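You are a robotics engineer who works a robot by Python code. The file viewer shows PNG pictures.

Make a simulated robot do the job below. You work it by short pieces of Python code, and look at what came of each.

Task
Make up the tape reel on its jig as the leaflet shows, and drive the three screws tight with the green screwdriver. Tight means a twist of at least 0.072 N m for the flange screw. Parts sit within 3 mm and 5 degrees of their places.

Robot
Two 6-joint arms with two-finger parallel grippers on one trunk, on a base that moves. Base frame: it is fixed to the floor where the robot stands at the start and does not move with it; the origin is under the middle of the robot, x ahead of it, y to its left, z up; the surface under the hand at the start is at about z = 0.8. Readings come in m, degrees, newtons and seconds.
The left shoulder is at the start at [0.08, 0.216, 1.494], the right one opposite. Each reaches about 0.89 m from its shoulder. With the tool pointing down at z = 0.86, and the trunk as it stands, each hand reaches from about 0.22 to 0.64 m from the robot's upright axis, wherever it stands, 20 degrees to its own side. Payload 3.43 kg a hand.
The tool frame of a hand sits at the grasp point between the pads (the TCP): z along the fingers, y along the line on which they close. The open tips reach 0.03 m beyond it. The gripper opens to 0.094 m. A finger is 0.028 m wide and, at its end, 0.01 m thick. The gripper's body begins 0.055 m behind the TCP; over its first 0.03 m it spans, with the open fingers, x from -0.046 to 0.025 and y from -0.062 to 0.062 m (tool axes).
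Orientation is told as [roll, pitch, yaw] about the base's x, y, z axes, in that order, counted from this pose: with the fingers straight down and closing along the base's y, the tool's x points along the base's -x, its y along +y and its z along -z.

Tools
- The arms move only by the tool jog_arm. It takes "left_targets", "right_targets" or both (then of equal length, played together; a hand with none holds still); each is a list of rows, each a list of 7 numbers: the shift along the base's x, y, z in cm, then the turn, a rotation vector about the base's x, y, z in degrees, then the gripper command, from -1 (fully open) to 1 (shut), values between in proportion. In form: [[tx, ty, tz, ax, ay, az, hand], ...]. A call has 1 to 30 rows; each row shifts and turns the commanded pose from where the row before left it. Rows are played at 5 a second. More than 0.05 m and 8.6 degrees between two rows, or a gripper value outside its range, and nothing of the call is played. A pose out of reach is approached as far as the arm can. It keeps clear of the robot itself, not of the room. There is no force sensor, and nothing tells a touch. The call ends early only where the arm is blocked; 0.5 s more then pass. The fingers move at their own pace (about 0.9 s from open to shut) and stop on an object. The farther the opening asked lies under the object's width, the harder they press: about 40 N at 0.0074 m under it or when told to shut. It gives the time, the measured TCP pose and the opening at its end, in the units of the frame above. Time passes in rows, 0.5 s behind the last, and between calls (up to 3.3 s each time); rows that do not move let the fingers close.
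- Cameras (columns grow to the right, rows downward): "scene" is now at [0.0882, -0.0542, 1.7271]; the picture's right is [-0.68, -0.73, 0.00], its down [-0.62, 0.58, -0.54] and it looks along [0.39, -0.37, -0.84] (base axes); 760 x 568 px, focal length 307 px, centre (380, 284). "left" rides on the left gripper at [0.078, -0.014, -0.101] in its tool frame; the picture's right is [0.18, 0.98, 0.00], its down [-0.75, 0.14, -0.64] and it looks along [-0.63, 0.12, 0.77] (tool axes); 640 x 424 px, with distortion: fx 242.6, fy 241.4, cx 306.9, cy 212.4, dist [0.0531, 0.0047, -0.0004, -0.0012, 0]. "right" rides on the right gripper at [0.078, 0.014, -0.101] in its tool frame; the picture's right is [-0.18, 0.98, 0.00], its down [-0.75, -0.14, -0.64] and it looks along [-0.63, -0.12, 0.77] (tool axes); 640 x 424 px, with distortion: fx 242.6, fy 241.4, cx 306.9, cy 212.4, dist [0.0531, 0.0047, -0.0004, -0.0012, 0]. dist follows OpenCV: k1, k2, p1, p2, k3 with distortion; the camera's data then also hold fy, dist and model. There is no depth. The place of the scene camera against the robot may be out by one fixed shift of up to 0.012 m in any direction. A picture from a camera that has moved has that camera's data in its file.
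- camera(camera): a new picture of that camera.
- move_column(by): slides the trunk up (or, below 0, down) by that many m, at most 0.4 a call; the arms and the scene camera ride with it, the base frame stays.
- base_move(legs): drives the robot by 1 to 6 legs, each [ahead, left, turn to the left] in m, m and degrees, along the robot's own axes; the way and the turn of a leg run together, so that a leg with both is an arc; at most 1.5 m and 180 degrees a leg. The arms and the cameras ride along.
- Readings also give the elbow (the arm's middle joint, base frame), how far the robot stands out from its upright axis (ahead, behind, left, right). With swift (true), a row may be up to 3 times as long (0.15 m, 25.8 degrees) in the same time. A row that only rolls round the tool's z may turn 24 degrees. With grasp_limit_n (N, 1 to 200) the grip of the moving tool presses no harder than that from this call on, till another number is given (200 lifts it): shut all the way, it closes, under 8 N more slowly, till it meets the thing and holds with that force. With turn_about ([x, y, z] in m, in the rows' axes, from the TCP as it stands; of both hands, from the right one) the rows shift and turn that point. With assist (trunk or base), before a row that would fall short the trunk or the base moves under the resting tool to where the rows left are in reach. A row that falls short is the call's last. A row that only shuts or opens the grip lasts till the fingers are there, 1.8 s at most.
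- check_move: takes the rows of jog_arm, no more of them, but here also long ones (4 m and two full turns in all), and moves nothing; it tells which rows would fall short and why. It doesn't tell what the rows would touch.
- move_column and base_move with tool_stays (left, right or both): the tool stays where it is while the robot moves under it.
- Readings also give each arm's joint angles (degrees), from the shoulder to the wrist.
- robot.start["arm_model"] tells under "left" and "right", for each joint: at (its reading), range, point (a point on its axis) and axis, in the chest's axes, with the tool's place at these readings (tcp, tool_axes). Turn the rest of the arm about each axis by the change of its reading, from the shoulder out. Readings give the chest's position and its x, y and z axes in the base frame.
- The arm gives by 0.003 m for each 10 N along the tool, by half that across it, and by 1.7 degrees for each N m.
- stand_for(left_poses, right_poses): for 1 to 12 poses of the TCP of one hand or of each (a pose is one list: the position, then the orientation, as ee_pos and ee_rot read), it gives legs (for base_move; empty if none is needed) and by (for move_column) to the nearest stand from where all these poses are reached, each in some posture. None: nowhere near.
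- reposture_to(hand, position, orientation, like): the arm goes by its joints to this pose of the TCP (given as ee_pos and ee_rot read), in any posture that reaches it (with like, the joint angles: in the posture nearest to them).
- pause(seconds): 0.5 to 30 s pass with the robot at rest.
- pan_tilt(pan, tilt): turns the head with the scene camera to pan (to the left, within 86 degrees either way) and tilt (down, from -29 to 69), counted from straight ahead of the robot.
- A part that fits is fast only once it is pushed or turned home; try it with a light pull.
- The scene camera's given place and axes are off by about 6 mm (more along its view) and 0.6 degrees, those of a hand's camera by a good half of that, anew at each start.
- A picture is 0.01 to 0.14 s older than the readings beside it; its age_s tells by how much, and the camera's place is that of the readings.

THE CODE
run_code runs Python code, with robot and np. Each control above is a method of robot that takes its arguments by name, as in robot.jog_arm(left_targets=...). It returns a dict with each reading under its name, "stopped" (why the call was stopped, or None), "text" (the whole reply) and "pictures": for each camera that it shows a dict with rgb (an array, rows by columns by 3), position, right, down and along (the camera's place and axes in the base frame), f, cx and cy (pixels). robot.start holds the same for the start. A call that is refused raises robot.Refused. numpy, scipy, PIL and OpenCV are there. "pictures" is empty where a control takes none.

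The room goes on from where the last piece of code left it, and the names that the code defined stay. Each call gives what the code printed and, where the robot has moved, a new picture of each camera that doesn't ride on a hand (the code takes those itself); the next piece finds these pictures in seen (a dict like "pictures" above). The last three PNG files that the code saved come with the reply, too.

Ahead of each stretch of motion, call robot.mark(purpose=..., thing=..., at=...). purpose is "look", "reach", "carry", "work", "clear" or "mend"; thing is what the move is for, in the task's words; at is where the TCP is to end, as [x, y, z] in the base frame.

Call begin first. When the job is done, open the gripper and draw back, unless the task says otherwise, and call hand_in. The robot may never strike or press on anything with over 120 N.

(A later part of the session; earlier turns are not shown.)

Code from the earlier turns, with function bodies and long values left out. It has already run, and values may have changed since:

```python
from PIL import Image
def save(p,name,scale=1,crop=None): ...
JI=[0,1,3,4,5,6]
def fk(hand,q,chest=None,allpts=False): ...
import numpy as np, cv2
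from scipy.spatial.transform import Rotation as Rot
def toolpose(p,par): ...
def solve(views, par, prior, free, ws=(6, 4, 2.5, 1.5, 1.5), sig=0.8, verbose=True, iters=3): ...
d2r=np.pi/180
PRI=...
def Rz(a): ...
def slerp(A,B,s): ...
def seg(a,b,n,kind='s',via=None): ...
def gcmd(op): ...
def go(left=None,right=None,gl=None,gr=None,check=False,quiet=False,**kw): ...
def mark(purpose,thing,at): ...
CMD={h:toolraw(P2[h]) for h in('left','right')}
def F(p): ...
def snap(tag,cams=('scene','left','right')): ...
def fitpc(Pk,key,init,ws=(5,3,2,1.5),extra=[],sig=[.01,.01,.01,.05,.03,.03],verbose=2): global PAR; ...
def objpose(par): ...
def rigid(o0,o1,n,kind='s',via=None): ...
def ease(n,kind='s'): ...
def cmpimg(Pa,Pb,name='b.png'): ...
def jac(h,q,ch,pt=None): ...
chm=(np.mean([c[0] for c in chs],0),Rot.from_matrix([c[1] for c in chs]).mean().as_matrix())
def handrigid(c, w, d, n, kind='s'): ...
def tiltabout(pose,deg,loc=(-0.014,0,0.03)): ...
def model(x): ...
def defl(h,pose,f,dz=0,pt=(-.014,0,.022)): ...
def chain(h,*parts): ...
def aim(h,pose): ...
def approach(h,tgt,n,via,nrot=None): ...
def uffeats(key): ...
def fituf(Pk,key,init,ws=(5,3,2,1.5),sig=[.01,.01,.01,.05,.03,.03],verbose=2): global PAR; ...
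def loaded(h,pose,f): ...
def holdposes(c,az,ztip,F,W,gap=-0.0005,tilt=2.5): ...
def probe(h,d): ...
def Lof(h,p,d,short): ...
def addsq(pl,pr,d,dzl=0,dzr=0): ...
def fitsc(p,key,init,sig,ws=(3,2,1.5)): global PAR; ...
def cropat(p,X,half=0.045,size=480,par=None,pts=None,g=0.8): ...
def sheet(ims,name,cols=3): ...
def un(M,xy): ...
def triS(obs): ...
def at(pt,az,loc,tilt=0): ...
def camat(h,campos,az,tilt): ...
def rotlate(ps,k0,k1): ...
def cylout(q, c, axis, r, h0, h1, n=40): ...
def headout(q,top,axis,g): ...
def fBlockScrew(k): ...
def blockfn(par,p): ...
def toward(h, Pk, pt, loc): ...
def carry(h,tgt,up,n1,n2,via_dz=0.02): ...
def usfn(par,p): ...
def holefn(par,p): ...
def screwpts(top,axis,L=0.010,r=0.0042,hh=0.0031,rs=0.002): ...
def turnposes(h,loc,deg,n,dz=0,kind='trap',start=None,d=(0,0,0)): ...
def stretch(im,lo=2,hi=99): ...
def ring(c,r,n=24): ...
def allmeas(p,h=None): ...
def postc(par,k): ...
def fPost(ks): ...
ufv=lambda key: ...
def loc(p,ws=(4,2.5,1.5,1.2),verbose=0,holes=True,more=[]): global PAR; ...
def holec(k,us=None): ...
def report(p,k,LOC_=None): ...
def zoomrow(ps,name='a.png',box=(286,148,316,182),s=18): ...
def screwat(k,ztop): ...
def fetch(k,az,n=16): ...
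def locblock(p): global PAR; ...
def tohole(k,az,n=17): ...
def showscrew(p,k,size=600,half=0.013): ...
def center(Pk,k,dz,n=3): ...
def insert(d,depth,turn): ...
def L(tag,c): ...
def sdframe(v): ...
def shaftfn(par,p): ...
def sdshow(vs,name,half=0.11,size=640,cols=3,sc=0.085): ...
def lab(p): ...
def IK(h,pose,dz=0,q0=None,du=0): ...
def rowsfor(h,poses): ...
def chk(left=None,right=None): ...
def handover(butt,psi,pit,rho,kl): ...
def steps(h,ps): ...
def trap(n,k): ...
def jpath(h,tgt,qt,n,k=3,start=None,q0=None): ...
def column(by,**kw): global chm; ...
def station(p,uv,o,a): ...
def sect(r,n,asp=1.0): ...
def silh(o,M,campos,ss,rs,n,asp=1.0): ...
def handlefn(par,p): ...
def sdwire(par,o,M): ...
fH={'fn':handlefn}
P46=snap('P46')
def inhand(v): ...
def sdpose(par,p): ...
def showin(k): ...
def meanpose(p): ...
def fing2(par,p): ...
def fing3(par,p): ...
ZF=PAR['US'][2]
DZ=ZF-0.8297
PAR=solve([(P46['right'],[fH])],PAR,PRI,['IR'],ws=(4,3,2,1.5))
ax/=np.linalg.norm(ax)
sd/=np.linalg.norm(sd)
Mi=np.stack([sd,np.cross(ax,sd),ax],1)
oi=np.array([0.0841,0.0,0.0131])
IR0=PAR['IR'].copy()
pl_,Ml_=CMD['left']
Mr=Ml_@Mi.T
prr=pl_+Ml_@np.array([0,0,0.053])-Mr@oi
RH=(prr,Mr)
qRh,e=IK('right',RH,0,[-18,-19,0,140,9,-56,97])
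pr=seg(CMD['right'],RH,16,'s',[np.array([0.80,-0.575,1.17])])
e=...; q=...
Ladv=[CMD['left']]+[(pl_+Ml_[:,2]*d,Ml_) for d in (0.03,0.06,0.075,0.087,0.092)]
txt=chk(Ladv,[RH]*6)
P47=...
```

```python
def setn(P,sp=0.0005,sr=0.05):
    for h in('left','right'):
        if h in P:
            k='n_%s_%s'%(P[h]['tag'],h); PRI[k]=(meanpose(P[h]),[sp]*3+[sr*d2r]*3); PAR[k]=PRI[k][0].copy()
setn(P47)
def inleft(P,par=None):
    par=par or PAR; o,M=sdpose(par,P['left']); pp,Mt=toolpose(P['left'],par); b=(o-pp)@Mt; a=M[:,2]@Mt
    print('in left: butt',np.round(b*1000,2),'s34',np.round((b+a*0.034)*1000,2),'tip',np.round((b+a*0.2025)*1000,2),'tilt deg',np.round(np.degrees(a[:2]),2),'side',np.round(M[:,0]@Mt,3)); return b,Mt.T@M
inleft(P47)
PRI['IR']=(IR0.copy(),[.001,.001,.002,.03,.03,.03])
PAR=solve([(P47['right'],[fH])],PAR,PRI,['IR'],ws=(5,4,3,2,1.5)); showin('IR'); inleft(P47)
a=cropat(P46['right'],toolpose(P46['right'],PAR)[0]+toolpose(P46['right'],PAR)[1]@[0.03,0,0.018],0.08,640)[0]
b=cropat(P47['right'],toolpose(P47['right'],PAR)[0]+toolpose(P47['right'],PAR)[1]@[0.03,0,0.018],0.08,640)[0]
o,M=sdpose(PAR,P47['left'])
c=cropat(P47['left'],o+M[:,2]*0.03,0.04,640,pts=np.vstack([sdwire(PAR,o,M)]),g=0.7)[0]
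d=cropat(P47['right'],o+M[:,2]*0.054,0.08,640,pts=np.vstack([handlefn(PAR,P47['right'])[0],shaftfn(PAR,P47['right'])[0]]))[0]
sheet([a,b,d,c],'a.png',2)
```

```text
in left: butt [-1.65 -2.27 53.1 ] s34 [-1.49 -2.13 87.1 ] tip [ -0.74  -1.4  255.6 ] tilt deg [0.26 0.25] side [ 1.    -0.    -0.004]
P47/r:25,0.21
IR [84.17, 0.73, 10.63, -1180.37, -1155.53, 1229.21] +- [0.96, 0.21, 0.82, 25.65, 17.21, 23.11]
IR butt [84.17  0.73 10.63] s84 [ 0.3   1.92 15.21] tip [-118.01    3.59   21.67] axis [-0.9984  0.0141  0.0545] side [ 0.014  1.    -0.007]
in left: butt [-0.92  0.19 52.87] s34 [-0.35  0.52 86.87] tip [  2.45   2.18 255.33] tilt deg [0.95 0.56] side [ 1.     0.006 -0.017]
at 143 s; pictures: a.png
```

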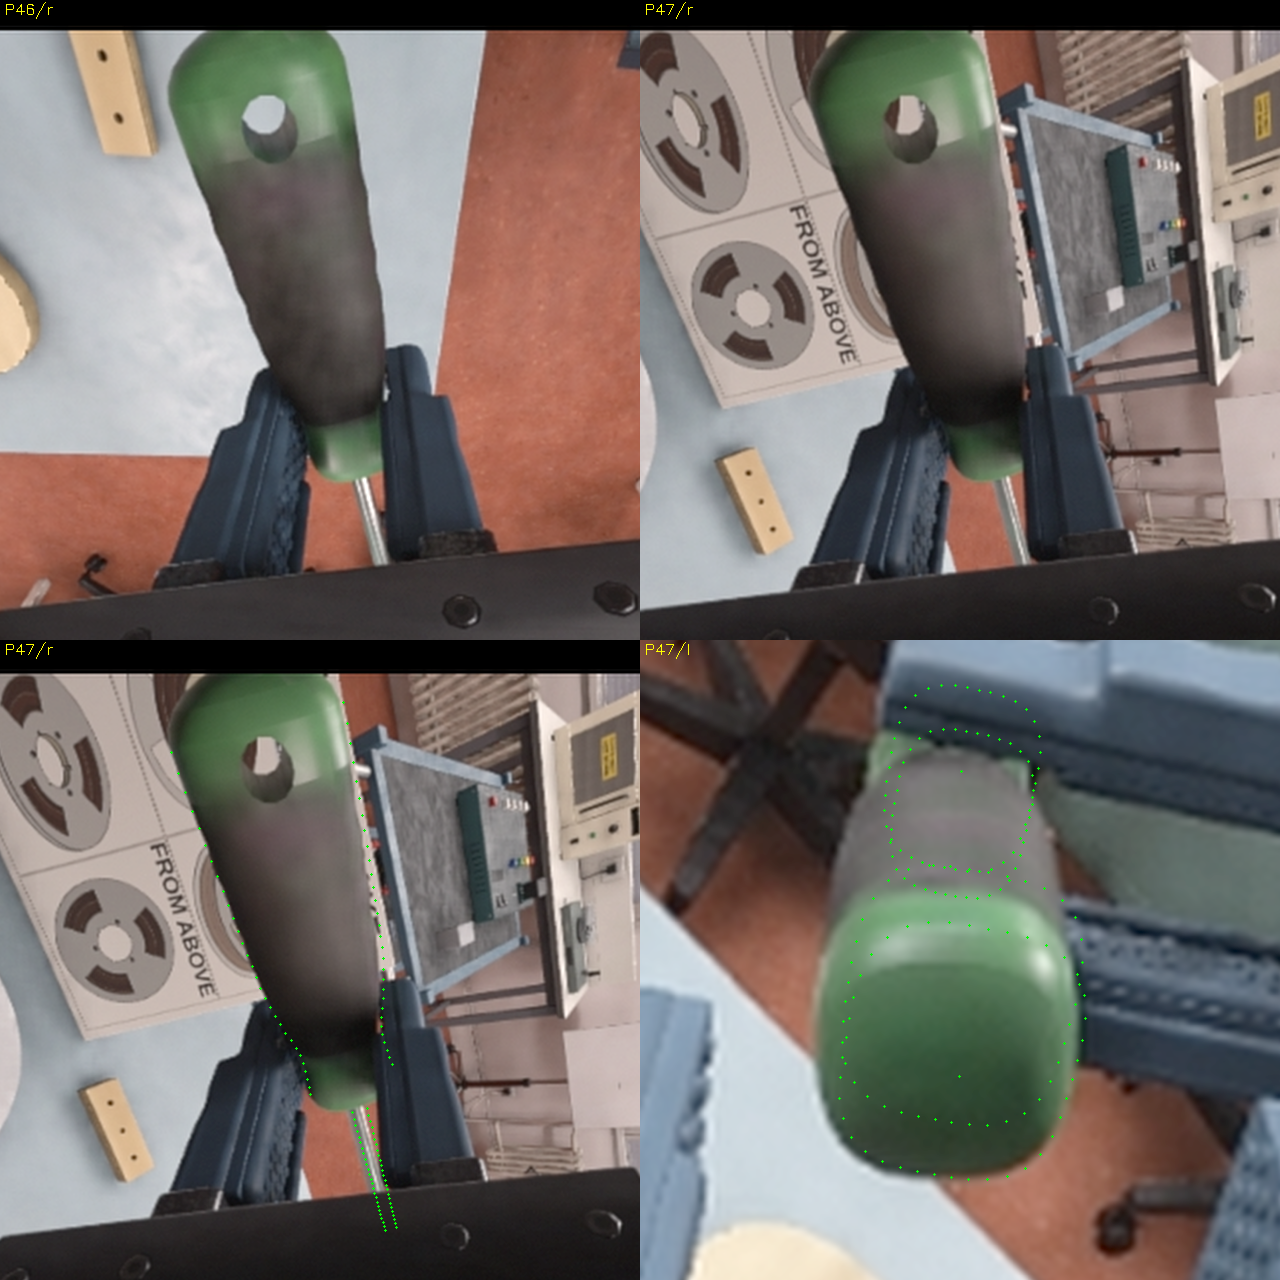

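```python
PAR['IR']=IR0.copy()
b,Mrel=inleft(P47)
def align(h,b,a,s,dz):
    # move hand h so that the line (b + t a), given in its tool axes, becomes its z axis, the TCP at station s
    p,M=CMD[h]; rvv=np.cross([0,0,1.],a); return p+M@(b+a*s)*[1,1,1] if dz is None else p+M@(b+a*s), M@Rot.from_rotvec(rvv).as_matrix()
tgt=align('left',b+np.array([0.0005,0.0008,0]),Mrel[:,2],0.033,0)
print(np.round((tgt[0]-CMD['left'][0])@CMD['left'][1]*1000,1))
ps=seg(CMD['left'],tgt,8,'s')
mark('reach','green screwdriver',tgt[0])
r=go(left=ps,gl=[gcmd(0.05)]*5+[gcmd(0.042)]*3)
P48=snap('P48')
for c in P48: P48[c]['sd']=('IR',P48['right'])
setn(P48); inleft(P48)
save(P48['left'],'a.png',4,(190,60,450,280)); save(P48['right'],'b.png',3,(140,0,460,280))
```

```text
in left: butt [-1.65 -2.27 53.1 ] s34 [-1.49 -2.13 87.1 ] tip [ -0.74  -1.4  255.6 ] tilt deg [0.26 0.25] side [ 1.    -0.    -0.004]
[-1.  -1.3 86.1]
left t 144.6 read-cmd mm [-0.6 -1.   1.6] deg [0.4  0.48 0.06] open 0.0419 q [-8.2, -5.2, 0.0, 124.3, 62.2, -74.3, 152.2]
right t 144.6 read-cmd mm [ 0.4  0.8 -1.3] deg [-0.33  0.3  -0.05] open 0.027 q [-21.5, -17.9, 0.0, 141.0, 1.7, -58.5, 103.3]
in left: butt [ -0.71  -1.47 -32.78] s34 [-0.54 -1.35  1.22] tip [  0.31  -0.74 169.72] tilt deg [0.29 0.21] side [ 1.    -0.001 -0.005]
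at 145 s; pictures: scene, a.png, b.png
```

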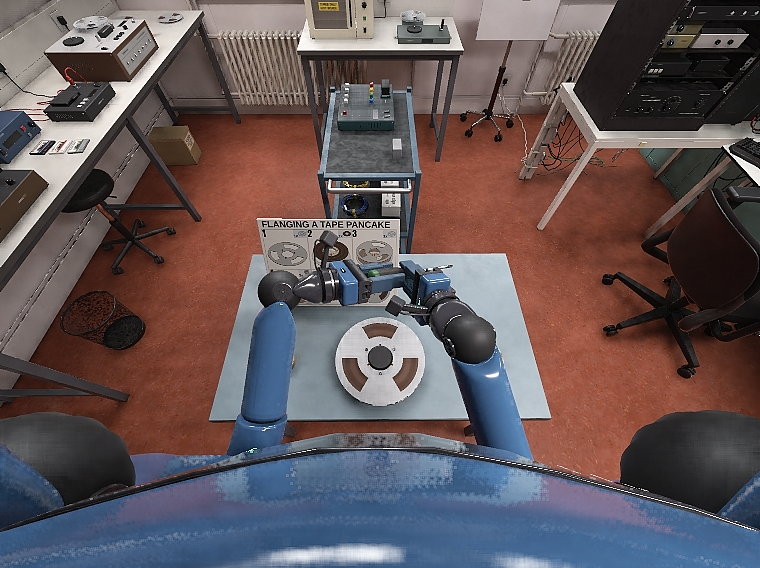

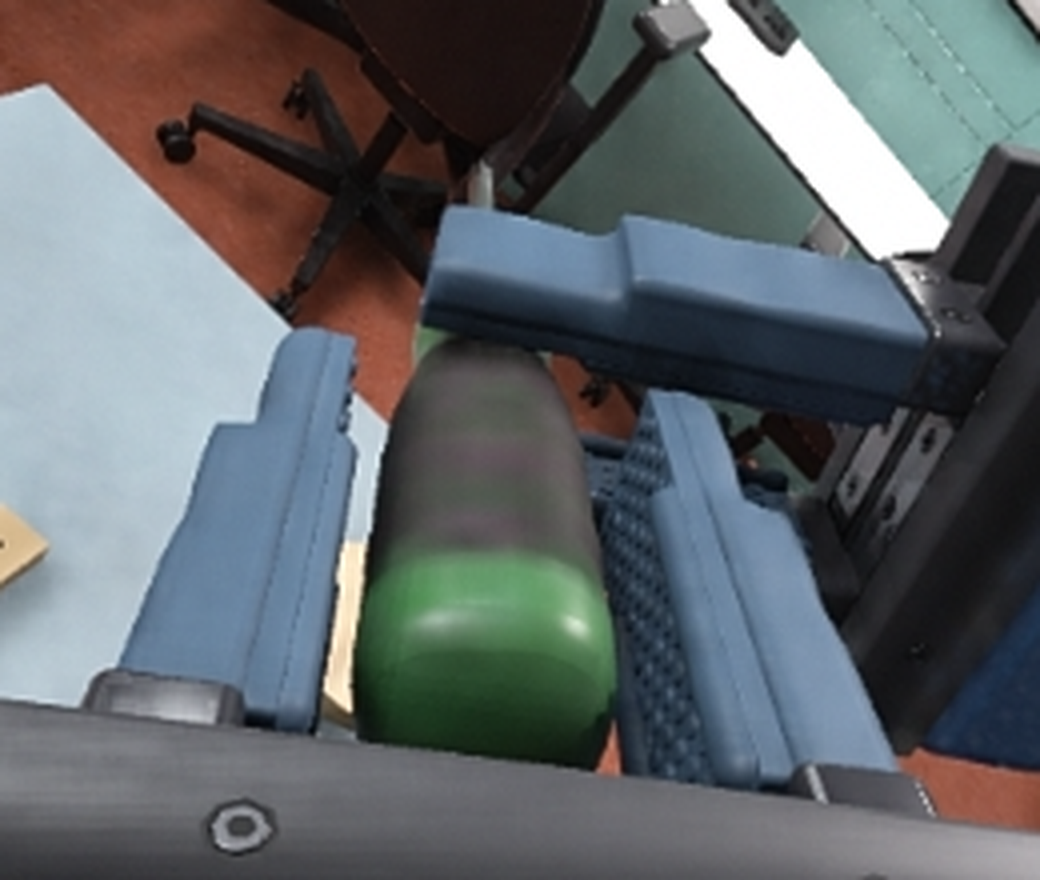

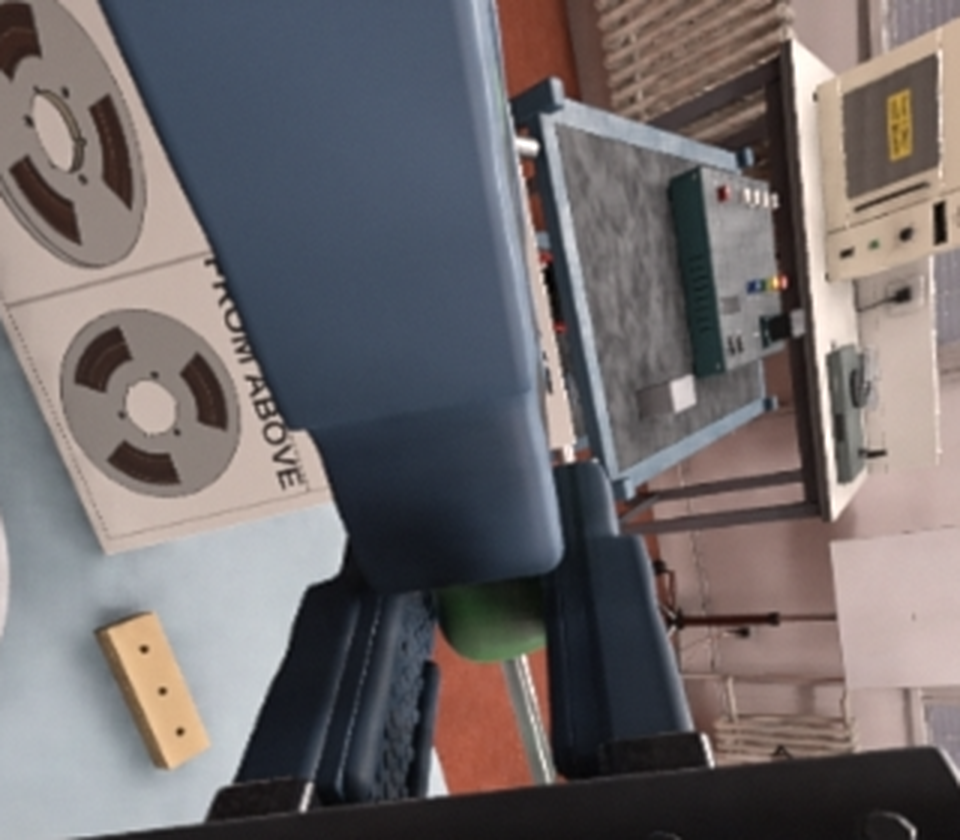

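```python
def fingwire(p,par,th=0.0105):
    zt,xp,yo=par['fg3']; h=p['cam']; op=p['rd'][h+'_opening']; pts=[]
    for sg in(-1,1):
        for y in (sg*(op/2+yo),sg*(op/2+th)):
            pts+=[np.linspace([-xp,y,zt],[xp,y,zt],10),np.linspace([xp,y,zt],[xp,y,zt-0.025],8),np.linspace([-xp,y,zt],[-xp,y,zt-0.025],8)]
    pp,M=toolpose(p,par); return pp+np.vstack(pts)@M.T
o,M=sdpose(PAR,P48['left'])
ims=[]
pts=np.vstack([handlefn(PAR,P48['left'])[0],shaftfn(PAR,P48['left'])[0][::4],sdwire(PAR,o,M)[40:80],o+M[:,2]*0.2025])
ims.append(cropat(P48['left'],o+M[:,2]*0.05,0.05,900,pts=pts,g=0.7)[0])
ims.append(cropat(P48['left'],o+M[:,2]*0.12,0.04,900,pts=np.vstack([fingwire(P48['right'],PAR),o+M[:,2]*0.2025]),g=0.7)[0])
ims.append(cropat(P48['right'],o+M[:,2]*0.07,0.045,900,pts=np.vstack([fingwire(P48['left'],PAR)]),g=0.6)[0])
ims.append(cropat(P48['left'],o+M[:,2]*0.19,0.015,900,pts=np.vstack([shaftfn(PAR,P48['left'])[0],o+M[:,2]*0.2025]),g=0.7)[0])
sheet(ims,'a.png',2)
```

```text
at 145 s; pictures: a.png
```

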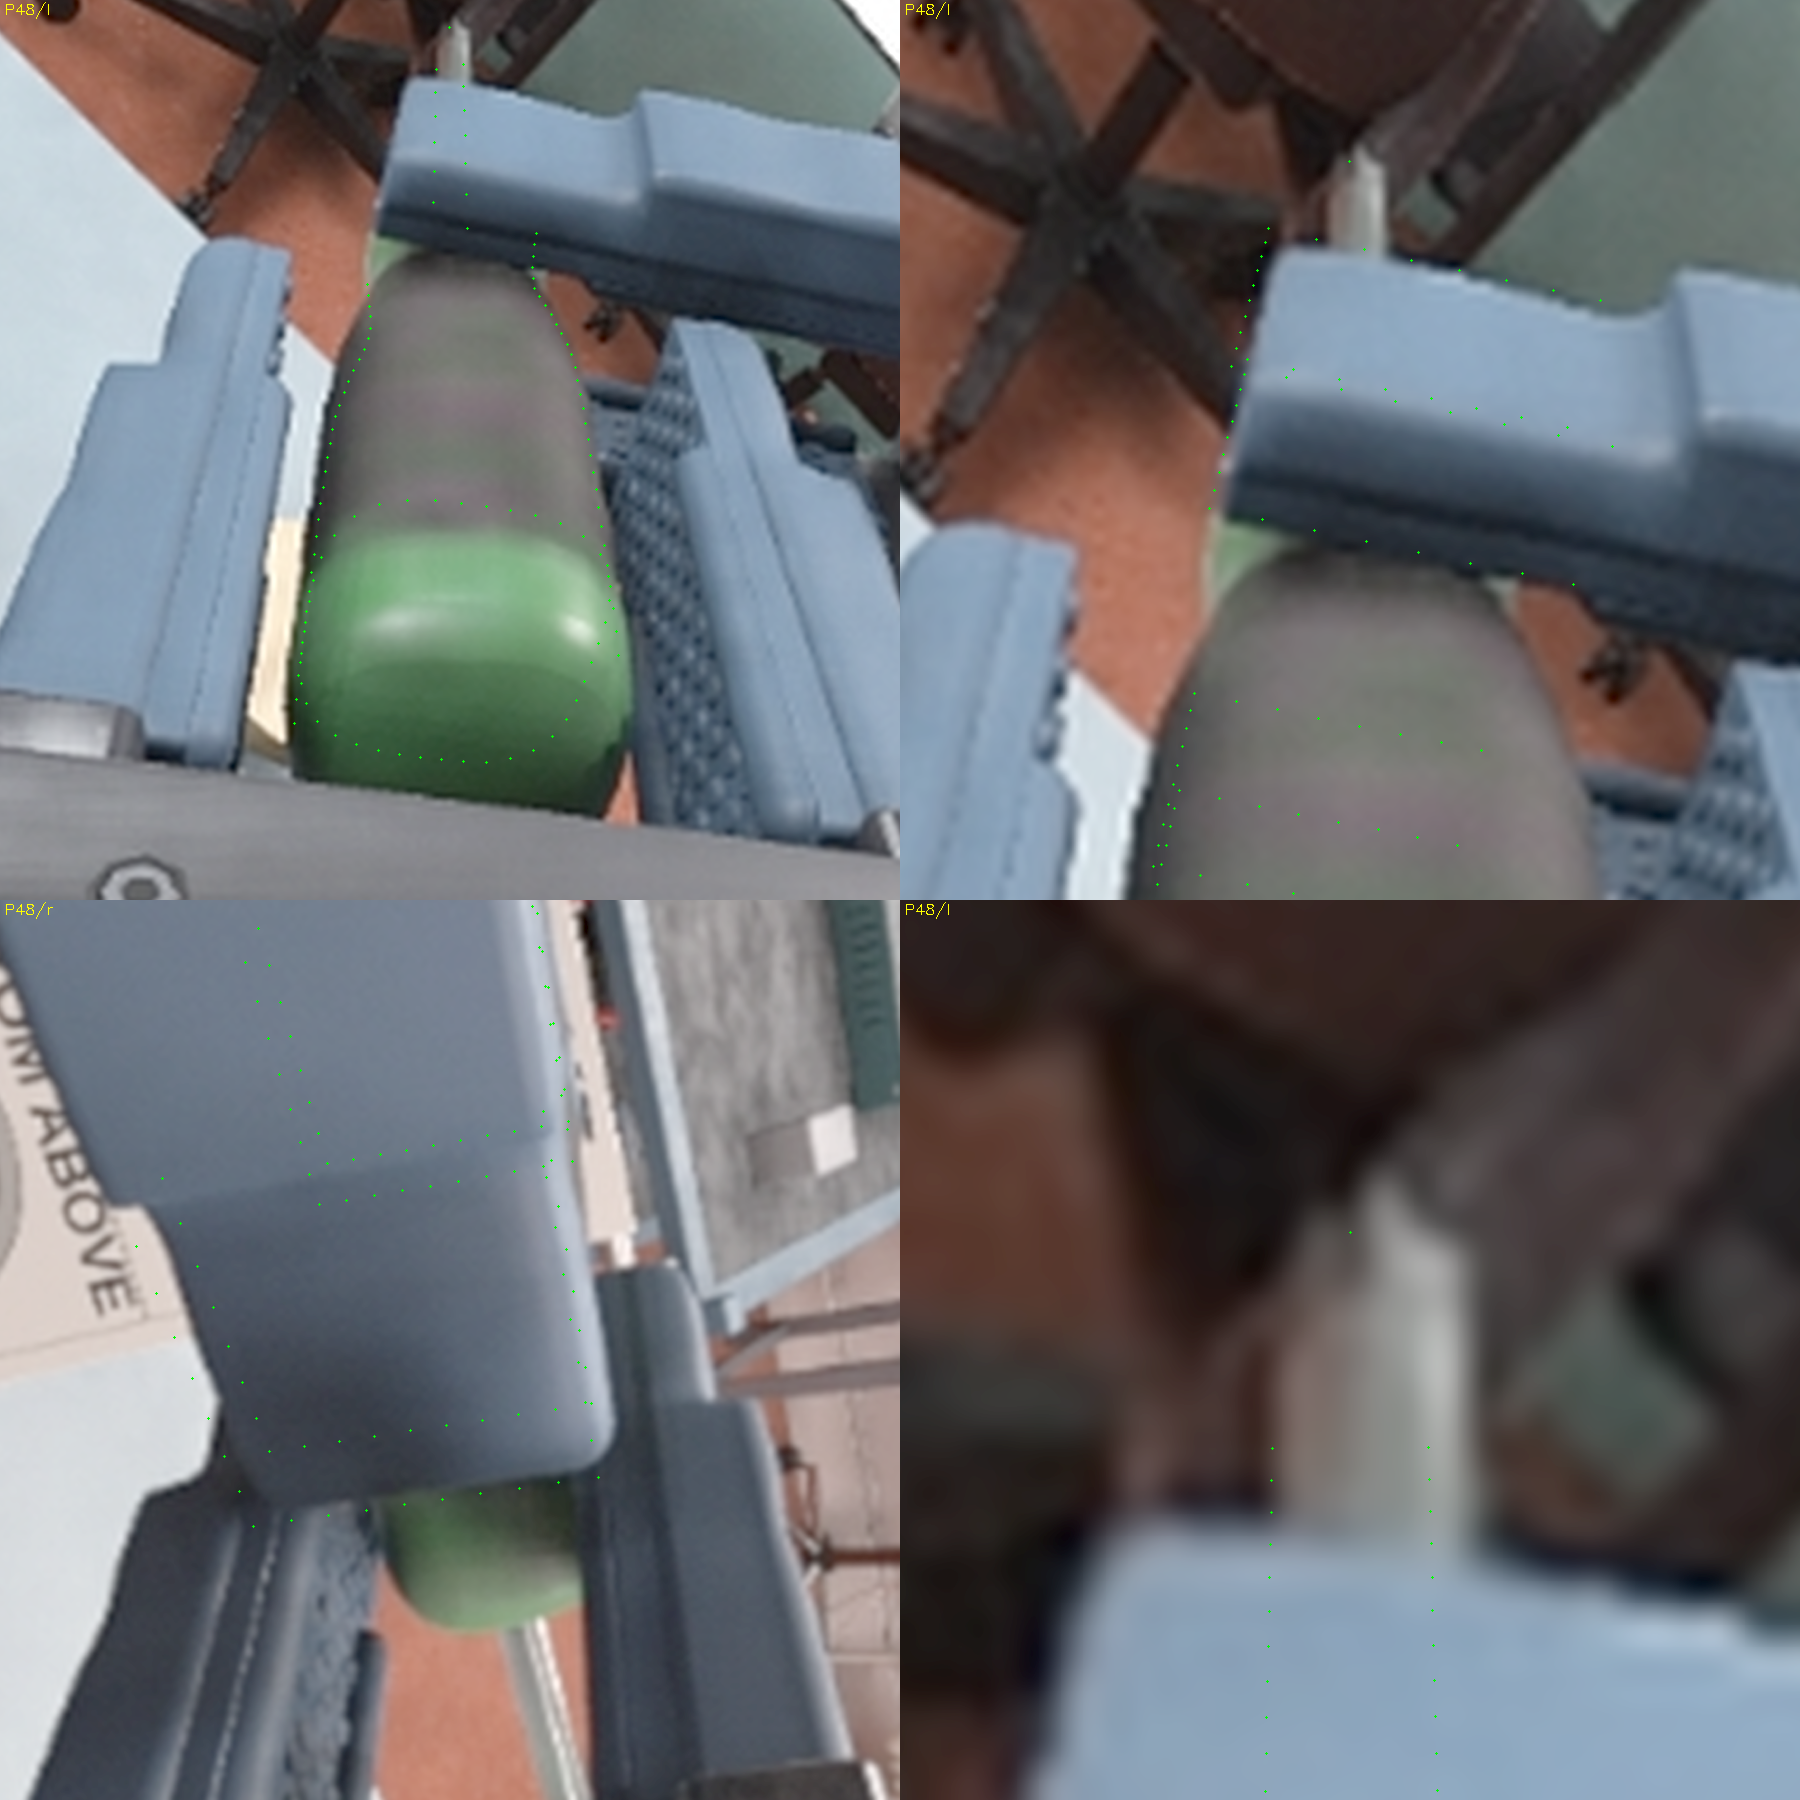

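```python
p_,M_=CMD['left']; tgt=(p_+M_@np.array([-0.0002,-0.0009,0]),M_)
r=go(left=[tgt,tgt],gl=[gcmd(0.036),1])
P49=snap('P49',('left','right'))
for c in P49: P49[c]['sd']=('IR',P49['right'])
setn(P49); inleft(P49)
def toolcrop(p,loc,half,size=640,pts=None,g=0.7):
    pp,M=toolpose(p,PAR); return cropat(p,pp+M@np.array(loc),half,size,pts=None if pts is None else pp+np.array(pts)@M.T,g=g)[0]
axl=[[0,0,z] for z in (0.15,0.16,0.17)]
sheet([toolcrop(P48['left'],[0,0,0.03],0.05,600,axl),toolcrop(P49['left'],[0,0,0.03],0.05,600,axl),toolcrop(P49['right'],[0.02,0,0.018],0.05,600),toolcrop(P48['left'],[0,0,0.16],0.015,600,axl),toolcrop(P49['left'],[0,0,0.16],0.015,600,axl)],'a.png',3)
```

```text
left t 145.6 read-cmd mm [-0.6 -0.8  2.6] deg [-0.13  0.56  0.  ] open 0.0307 q [-8.0, -5.3, 0.0, 124.1, 62.7, -74.1, 152.0]
right t 145.6 read-cmd mm [ 1.2  0.7 -1. ] deg [-0.37  0.08 -0.3 ] open 0.027 q [-21.7, -17.9, 0.0, 140.8, 1.3, -58.3, 103.6]
in left: butt [ -1.88  -1.22 -32.32] s34 [-1.9  -1.11  1.68] tip [ -2.    -0.58 170.18] tilt deg [-0.04  0.18] side [1.    0.006 0.001]
at 146 s; pictures: scene, a.png
```

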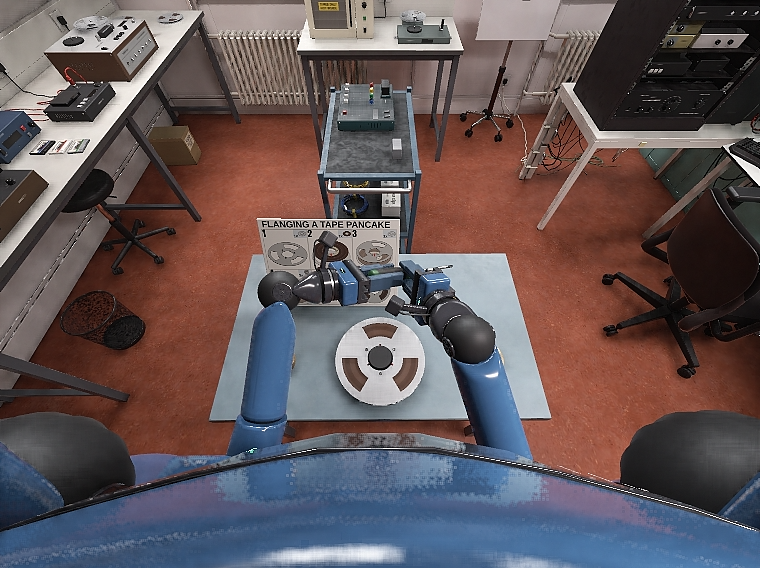

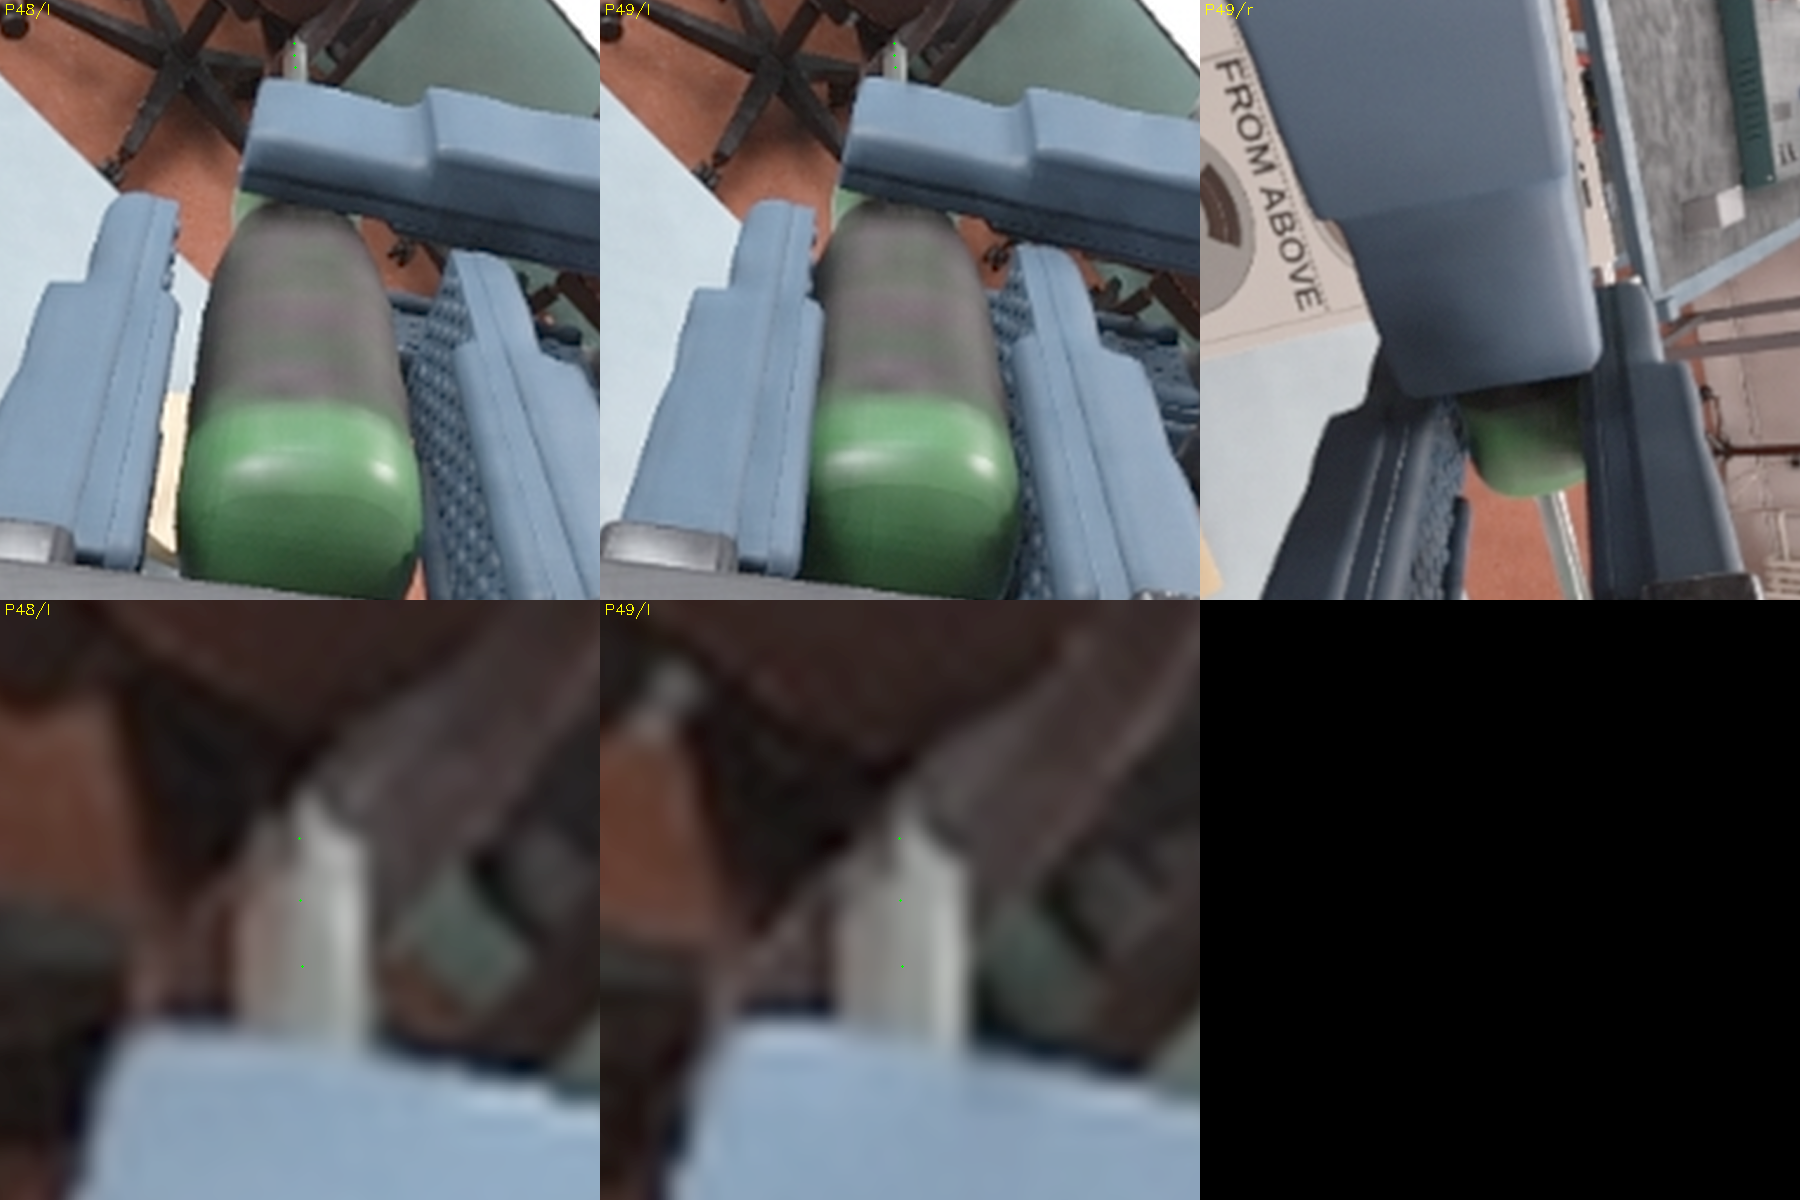

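```python
print(P49['left']['rd']['left_opening'],P49['left']['rd']['time'],P49['right']['rd']['left_opening'])
P50=snap('P50',('left','scene')); print(P50['left']['rd']['left_opening'],P50['left']['rd']['time'])
save(P50['left'],'a.png',7,(230,120,400,265))
pp,M=toolpose(P50['left'],PAR)
Image.fromarray(cropat(P50['scene'],pp+M@[0,0,0.02],0.07,900,g=0.7)[0]).save('b.png')
```

```text
0.0307 145.6 0.0307
0.0307 145.6
at 146 s; pictures: a.png, b.png
```

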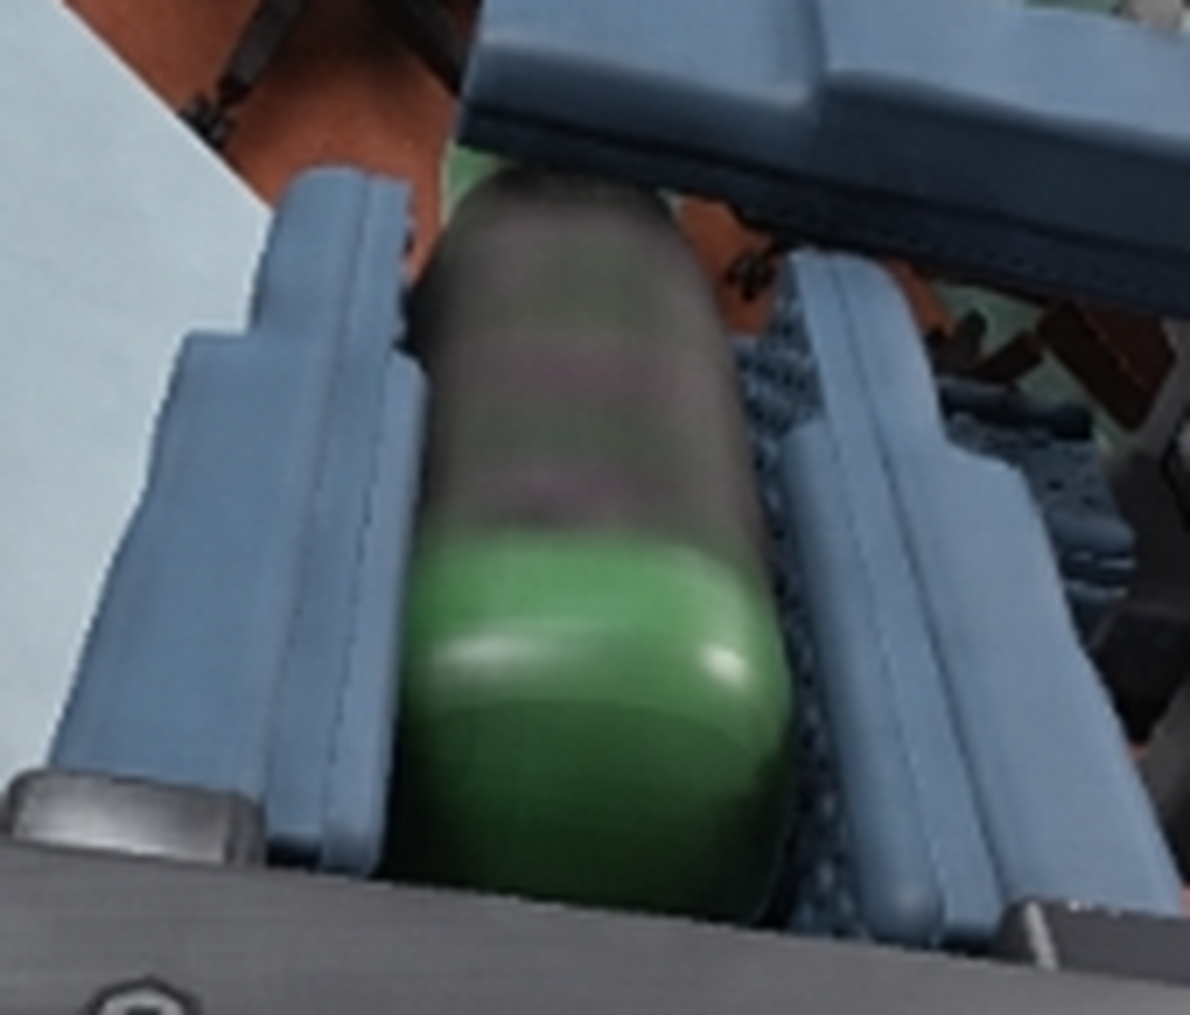

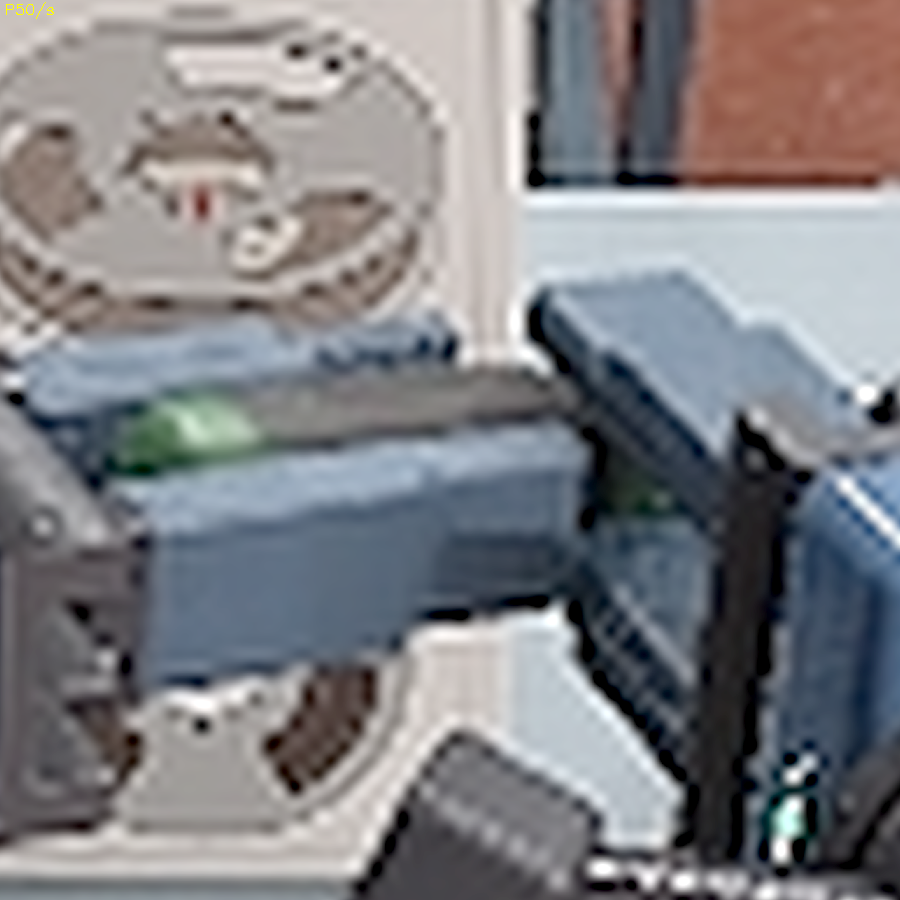

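```python
mark('clear','green screwdriver',CMD['right'][0]-CMD['right'][1][:,2]*0.06)
r=go(right=[CMD['right']],gr=[gcmd(0.046)])
P51=snap('P51',('left','right'))
sheet([toolcrop(P49['left'],[0,0,0.03],0.05,600,axl),toolcrop(P51['left'],[0,0,0.03],0.05,600,axl),toolcrop(P49['right'],[0.0,0,0.018],0.05,600),toolcrop(P51['right'],[0.0,0,0.018],0.05,600)],'a.png',2)
```

```text
left t 146.6 read-cmd mm [-0.1 -0.8  2.2] deg [0.05 0.43 0.05] open 0.0307 q [-8.0, -5.2, 0.0, 123.9, 62.6, -74.2, 151.8]
right t 146.6 read-cmd mm [-1.1 -0.   0.3] deg [-0.37  0.08 -0.3 ] open 0.0462 q [-21.8, -18.0, 0.0, 141.0, 1.2, -58.4, 103.6]
at 147 s; pictures: scene, a.png
```

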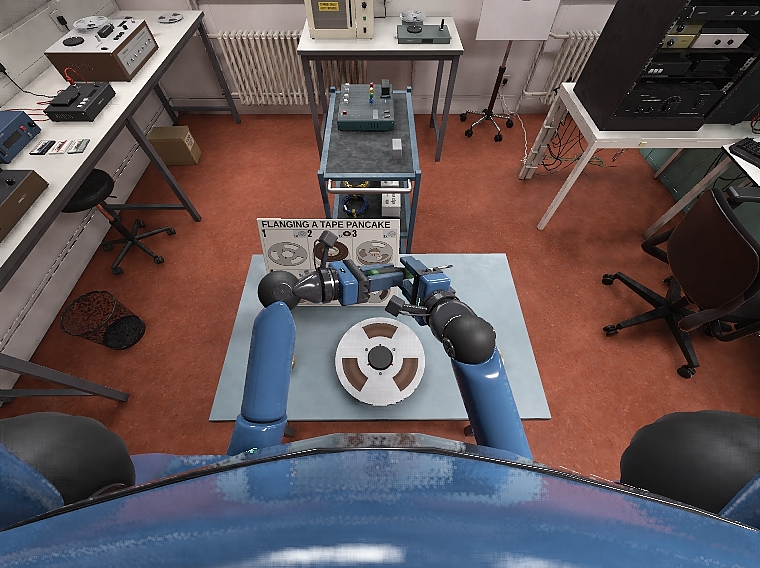

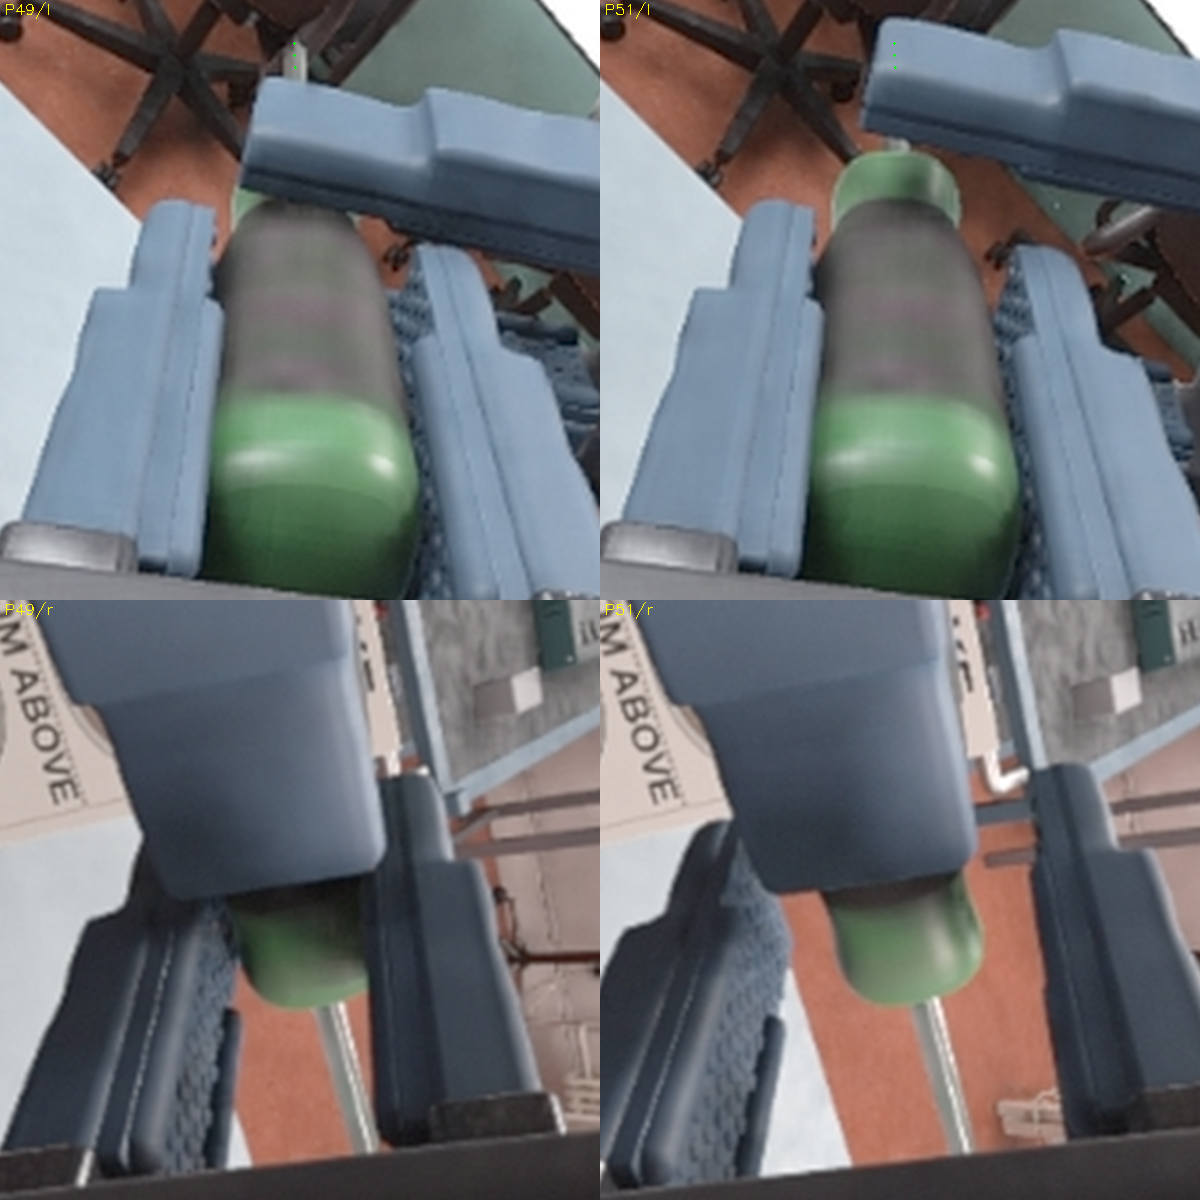

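```python
from scipy.spatial import cKDTree
LHO=(CMD['left'][0].copy(),CMD['left'][1].copy()); RHO=(CMD['right'][0].copy(),CMD['right'][1].copy())
CEN=np.array([0.63514,-0.39365]); ZH=0.8380+DZ
PN=[np.array([*(CEN+0.0479*Rz(60+120*k-0.06)[:2,0]),ZH]) for k in range(3)]; print(np.round(PN,4),ZF)
TIP=np.array([0,0,0.170])
def boxpts(x0,x1,y0,y1,z0,z1,d=0.01):
    g=[np.linspace(a,b,max(2,int(np.ceil((b-a)/d))+1)) for a,b in((x0,x1),(y0,y1),(z0,z1))]; P=np.stack(np.meshgrid(*g,indexing='ij'),-1).reshape(-1,3)
    on=np.any([(P[:,i]==g[i][0])|(P[:,i]==g[i][-1]) for i in range(3)],0); return P[on]
def tube(a,b,r,d=0.012):
    a=np.array(a,float);b=np.array(b,float); z=(b-a)/np.linalg.norm(b-a); x=np.cross(z,[0.31,0.55,0.77]); x/=np.linalg.norm(x); y=np.cross(z,x)
    th=np.linspace(0,2*np.pi,max(6,int(2*np.pi*r/d)),endpoint=False)[:,None]
    return np.vstack([c+r*(np.cos(th)*x+np.sin(th)*y) for c in np.linspace(a,b,max(2,int(np.linalg.norm(b-a)/d)+1))])
def cloud(h,pose,op,driver=None,q=None):
    cy=-0.015 if h=='left' else 0.017
    P=[boxpts(-.046,.025,-.062,.062,-.095,-.055),tube([0,0,-.095],[0,0,-.24],.047),boxpts(.055,.105,cy-.025,cy+.025,-.135,-.088),tube([0.03,0,-.15],[0.08,cy,-.125],0.012)]
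    for sg in(-1,1):
        P+=[boxpts(-.014,.014,*sorted((sg*op/2,sg*(op/2+.011))),0.005,.03,.007),boxpts(-.015,.015,*sorted((sg*op/2,sg*(op/2+.022))),-.055,.005,.007)]
    if driver is not None:
        o,a=driver; P+=[tube(o,o+a*0.1,.015,.006),tube(o+a*0.1,o+a*0.2025,.0025,.004)]
    X=pose[0]+np.vstack(P)@pose[1].T
    if q is not None:
        J=fk(h,q,chm,True)[2]; X=np.vstack([X,tube(J[3],J[5],0.052,0.02)])
    return X
DL=(np.array([0,0,-0.0325]),np.array([0,0,1.]))
LEAF=np.array([[0.823+t*0.154,v,0.802+t*0.283] for t in np.linspace(0,1,33) for v in np.linspace(-0.453,-0.037,42)]); LT=cKDTree(LEAF)
def clearance(pl,pr,ol=0.031,orr=0.046,dl=DL,dr=None):
    ql=qr=None
    for i,(a,b) in enumerate(zip(pl,pr)):
        ql,el=IK('left',a,0,ql); qr,er=IK('right',b,0,qr)
        A=cloud('left',a,ol,dl,ql); B=cloud('right',b,orr if np.ndim(orr)==0 else orr[i],dr,qr)
        print(i,'hands %.0f leaf %.0f %.0f zmin %.3f %.3f'%(cKDTree(A).query(B)[0].min()*1e3,LT.query(A)[0].min()*1e3,LT.query(B)[0].min()*1e3,A[:,2].min(),B[:,2].min()),ql[JI].astype(int),qr[JI].astype(int),el+er if el+er>1e-3 else '')
def obspose(S,head=90,pit=15):
    z=Rz(head)@np.array([np.cos(np.radians(pit)),0,-np.sin(np.radians(pit))]); x=Rz(head)@np.array([0,1.,0]); M=np.stack([x,np.cross(z,x),z],1)
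    return np.array([S[0],S[1],0.899])+Rz(head-90)@np.array([0.061,-0.019,0]),M
for hd in(90,75,60):
    for k in range(3): print(hd,k,*IK('right',obspose(PN[k],hd),0,[-10,20,0,60,-80,-70,150]))
```

```text
[[ 0.6591 -0.3522  0.8411]
 [ 0.5872 -0.3936  0.8411]
 [ 0.659  -0.4352  0.8411]] 0.8327754679837047
90 0 [ -5.   29.    0.   15.3 -97.3  76.  135.9] 0.0
90 1 [   1.1    6.5    0.    52.3 -103.5   83.3  149.5] 0.0
90 2 [   6.8   30.5    0.    12.5 -105.3   83.5  132.9] 0.0026
75 0 [ -4.4   9.4   0.   48.4 -93.1  65.9 151.1] 0.0
75 1 [  3.2  -3.7   0.   64.3 -97.8  72.7 153.4] 0.0
75 2 [  9.3  10.2   0.   47.3 -99.9  77.4 149.4] 0.0
60 0 [ -6.7  -1.2   0.   61.7 -85.7  51.1 153.9] 0.0
60 1 [  2.2 -12.6   0.   72.8 -90.1  58.8 153.9] 0.0
60 2 [  9.9  -0.8   0.   61.2 -93.9  65.4 153.9] 0.0
at 147 s; pictures: none, as the robot has not moved
```

```python
HD=70
Ro=obspose(PN[0],HD); qRo,e=IK('right',Ro,0,[-5,5,0,55,88,-60,-28]); print(qRo,e)
AZ0=300
Lhov=at(PN[0]+[0,0,0.007],AZ0,TIP); qLo,e=IK('left',Lhov,0,[-28,6,0,105,0,-110,148]); print(qLo,e)
zr=RHO[1][:,2]; xr=RHO[1][:,0]
def bez(pts,s):
    pts=[np.array(p,float) for p in pts]
    while len(pts)>1: pts=[a+(b-a)*s for a,b in zip(pts,pts[1:])]
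    return pts[0]
def sm(t): t=np.clip(t,0,1); return t*t*(3-2*t)
N=28
pl=[];pr=[]
for i in range(1,N+1):
    s=sm(i/20); sr=sm((i-3)/16)
    pl.append((bez([LHO[0],LHO[0]+zr*0.075,LHO[0]+zr*0.05+[0,0.03,-0.06],Lhov[0]+[0,0,0.04],Lhov[0]],s),slerp(LHO[1],Lhov[1],sr)))
    s=sm(i/N); sr=sm((i-5)/(N-7))
    pr.append((bez([RHO[0],RHO[0]-zr*0.04+[0,-0.05,0],[0.66,-0.62,1.08],Ro[0]-Ro[1][:,2]*0.13+[0,0,0.02],Ro[0]],s),slerp(RHO[1],Ro[1],sr)))
print(steps('left',pl),steps('right',pr)); clearance(pl,pr)
```

```text
[ -4.8   5.6   0.   53.6  89.  -61.4 -27.3] 0.0
[ -27.7    6.     0.   104.4   -0.  -110.4  147.8] 0.0
[1.8 7.1] [2.4 3.9]
0 hands 8 leaf 261 281 zmin 1.091 1.102 [ -7  -5 123  63 -73 150] [-21 -18 140   2 -57 102] 
1 hands 7 leaf 256 282 zmin 1.091 1.102 [ -7  -4 122  63 -73 149] [-20 -18 141   3 -57 102] 
2 hands 10 leaf 247 284 zmin 1.091 1.103 [ -6  -4 120  64 -74 148] [-19 -19 141   4 -57 101] 
3 hands 19 leaf 235 287 zmin 1.091 1.104 [ -5  -3 118  64 -75 147] [-18 -20 142   5 -57  99] 
4 hands 31 leaf 222 289 zmin 1.091 1.106 [ -5  -1 117  62 -77 147] [-16 -21 142   8 -56  97] 
5 hands 47 leaf 208 291 zmin 1.092 1.108 [ -4   0 116  59 -80 147] [-13 -22 142  11 -56  94] 
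6 hands 62 leaf 194 292 zmin 1.082 1.109 [ -4   0 115  56 -83 147] [ -9 -24 142  16 -55  88] 
7 hands 77 leaf 182 291 zmin 1.055 1.111 [ -5   1 115  51 -87 148] [ -4 -25 141  24 -54  80] 
8 hands 91 leaf 172 289 zmin 1.025 1.113 [ -6   2 115  45 -91 148] [  0 -26 139  32 -54  71] 
9 hands 103 leaf 165 286 zmin 0.995 1.111 [ -8   2 115  40 -94 148] [  5 -26 136  40 -55  61] 
10 hands 113 leaf 162 280 zmin 0.966 1.095 [-10   3 115  33 -98 148] [ 10 -26 132  48 -57  51] 
11 hands 121 leaf 161 272 zmin 0.939 1.076 [ -13    3  115   27 -101  148] [ 14 -25 128  55 -59  42] 
12 hands 126 leaf 162 262 zmin 0.915 1.055 [ -16    3  114   21 -103  148] [ 16 -24 123  60 -61  34] 
13 hands 120 leaf 164 251 zmin 0.895 1.032 [ -19    3  112   15 -106  148] [ 18 -22 118  65 -64  26] 
14 hands 108 leaf 165 237 zmin 0.879 1.009 [ -22    4  111   10 -108  148] [ 18 -21 112  68 -65  19] 
15 hands 99 leaf 167 222 zmin 0.867 0.987 [ -24    4  108    5 -109  148] [ 18 -19 106  71 -67  13] 
16 hands 93 leaf 168 206 zmin 0.858 0.965 [ -26    5  106    2 -110  147] [ 16 -16 100  73 -67   7] 
17 hands 91 leaf 169 189 zmin 0.853 0.945 [ -27    5  105    0 -110  147] [ 14 -14  94  75 -67   1] 
18 hands 90 leaf 168 174 zmin 0.849 0.926 [ -27    6  104    0 -110  147] [ 12 -11  88  77 -67  -3] 
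19 hands 77 leaf 168 160 zmin 0.848 0.910 [ -27    6  104    0 -110  147] [  9  -9  82  79 -67  -8] 
20 hands 62 leaf 168 149 zmin 0.848 0.896 [ -27    6  104    0 -110  147] [  6  -6  76  81 -66 -12] 
21 hands 50 leaf 168 139 zmin 0.848 0.884 [ -27    6  104    0 -110  147] [  4  -3  71  82 -65 -16] 
22 hands 40 leaf 168 130 zmin 0.848 0.874 [ -27    6  104    0 -110  147] [  1  -1  66  84 -65 -19] 
23 hands 37 leaf 168 123 zmin 0.848 0.866 [ -27    6  104    0 -110  147] [  0   1  61  85 -64 -22] 
24 hands 35 leaf 168 117 zmin 0.848 0.861 [ -27    6  104    0 -110  147] [ -2   3  58  86 -63 -24] 
25 hands 33 leaf 168 112 zmin 0.848 0.857 [ -27    6  104    0 -110  147] [ -3   4  55  87 -62 -26] 
26 hands 33 leaf 168 110 zmin 0.848 0.854 [ -27    6  104    0 -110  147] [ -4   5  54  88 -61 -27] 
27 hands 33 leaf 168 108 zmin 0.848 0.853 [ -27    6  104    0 -110  147] [ -4   5  53  89 -61 -27]
at 147 s; pictures: none, as the robot has not moved
```

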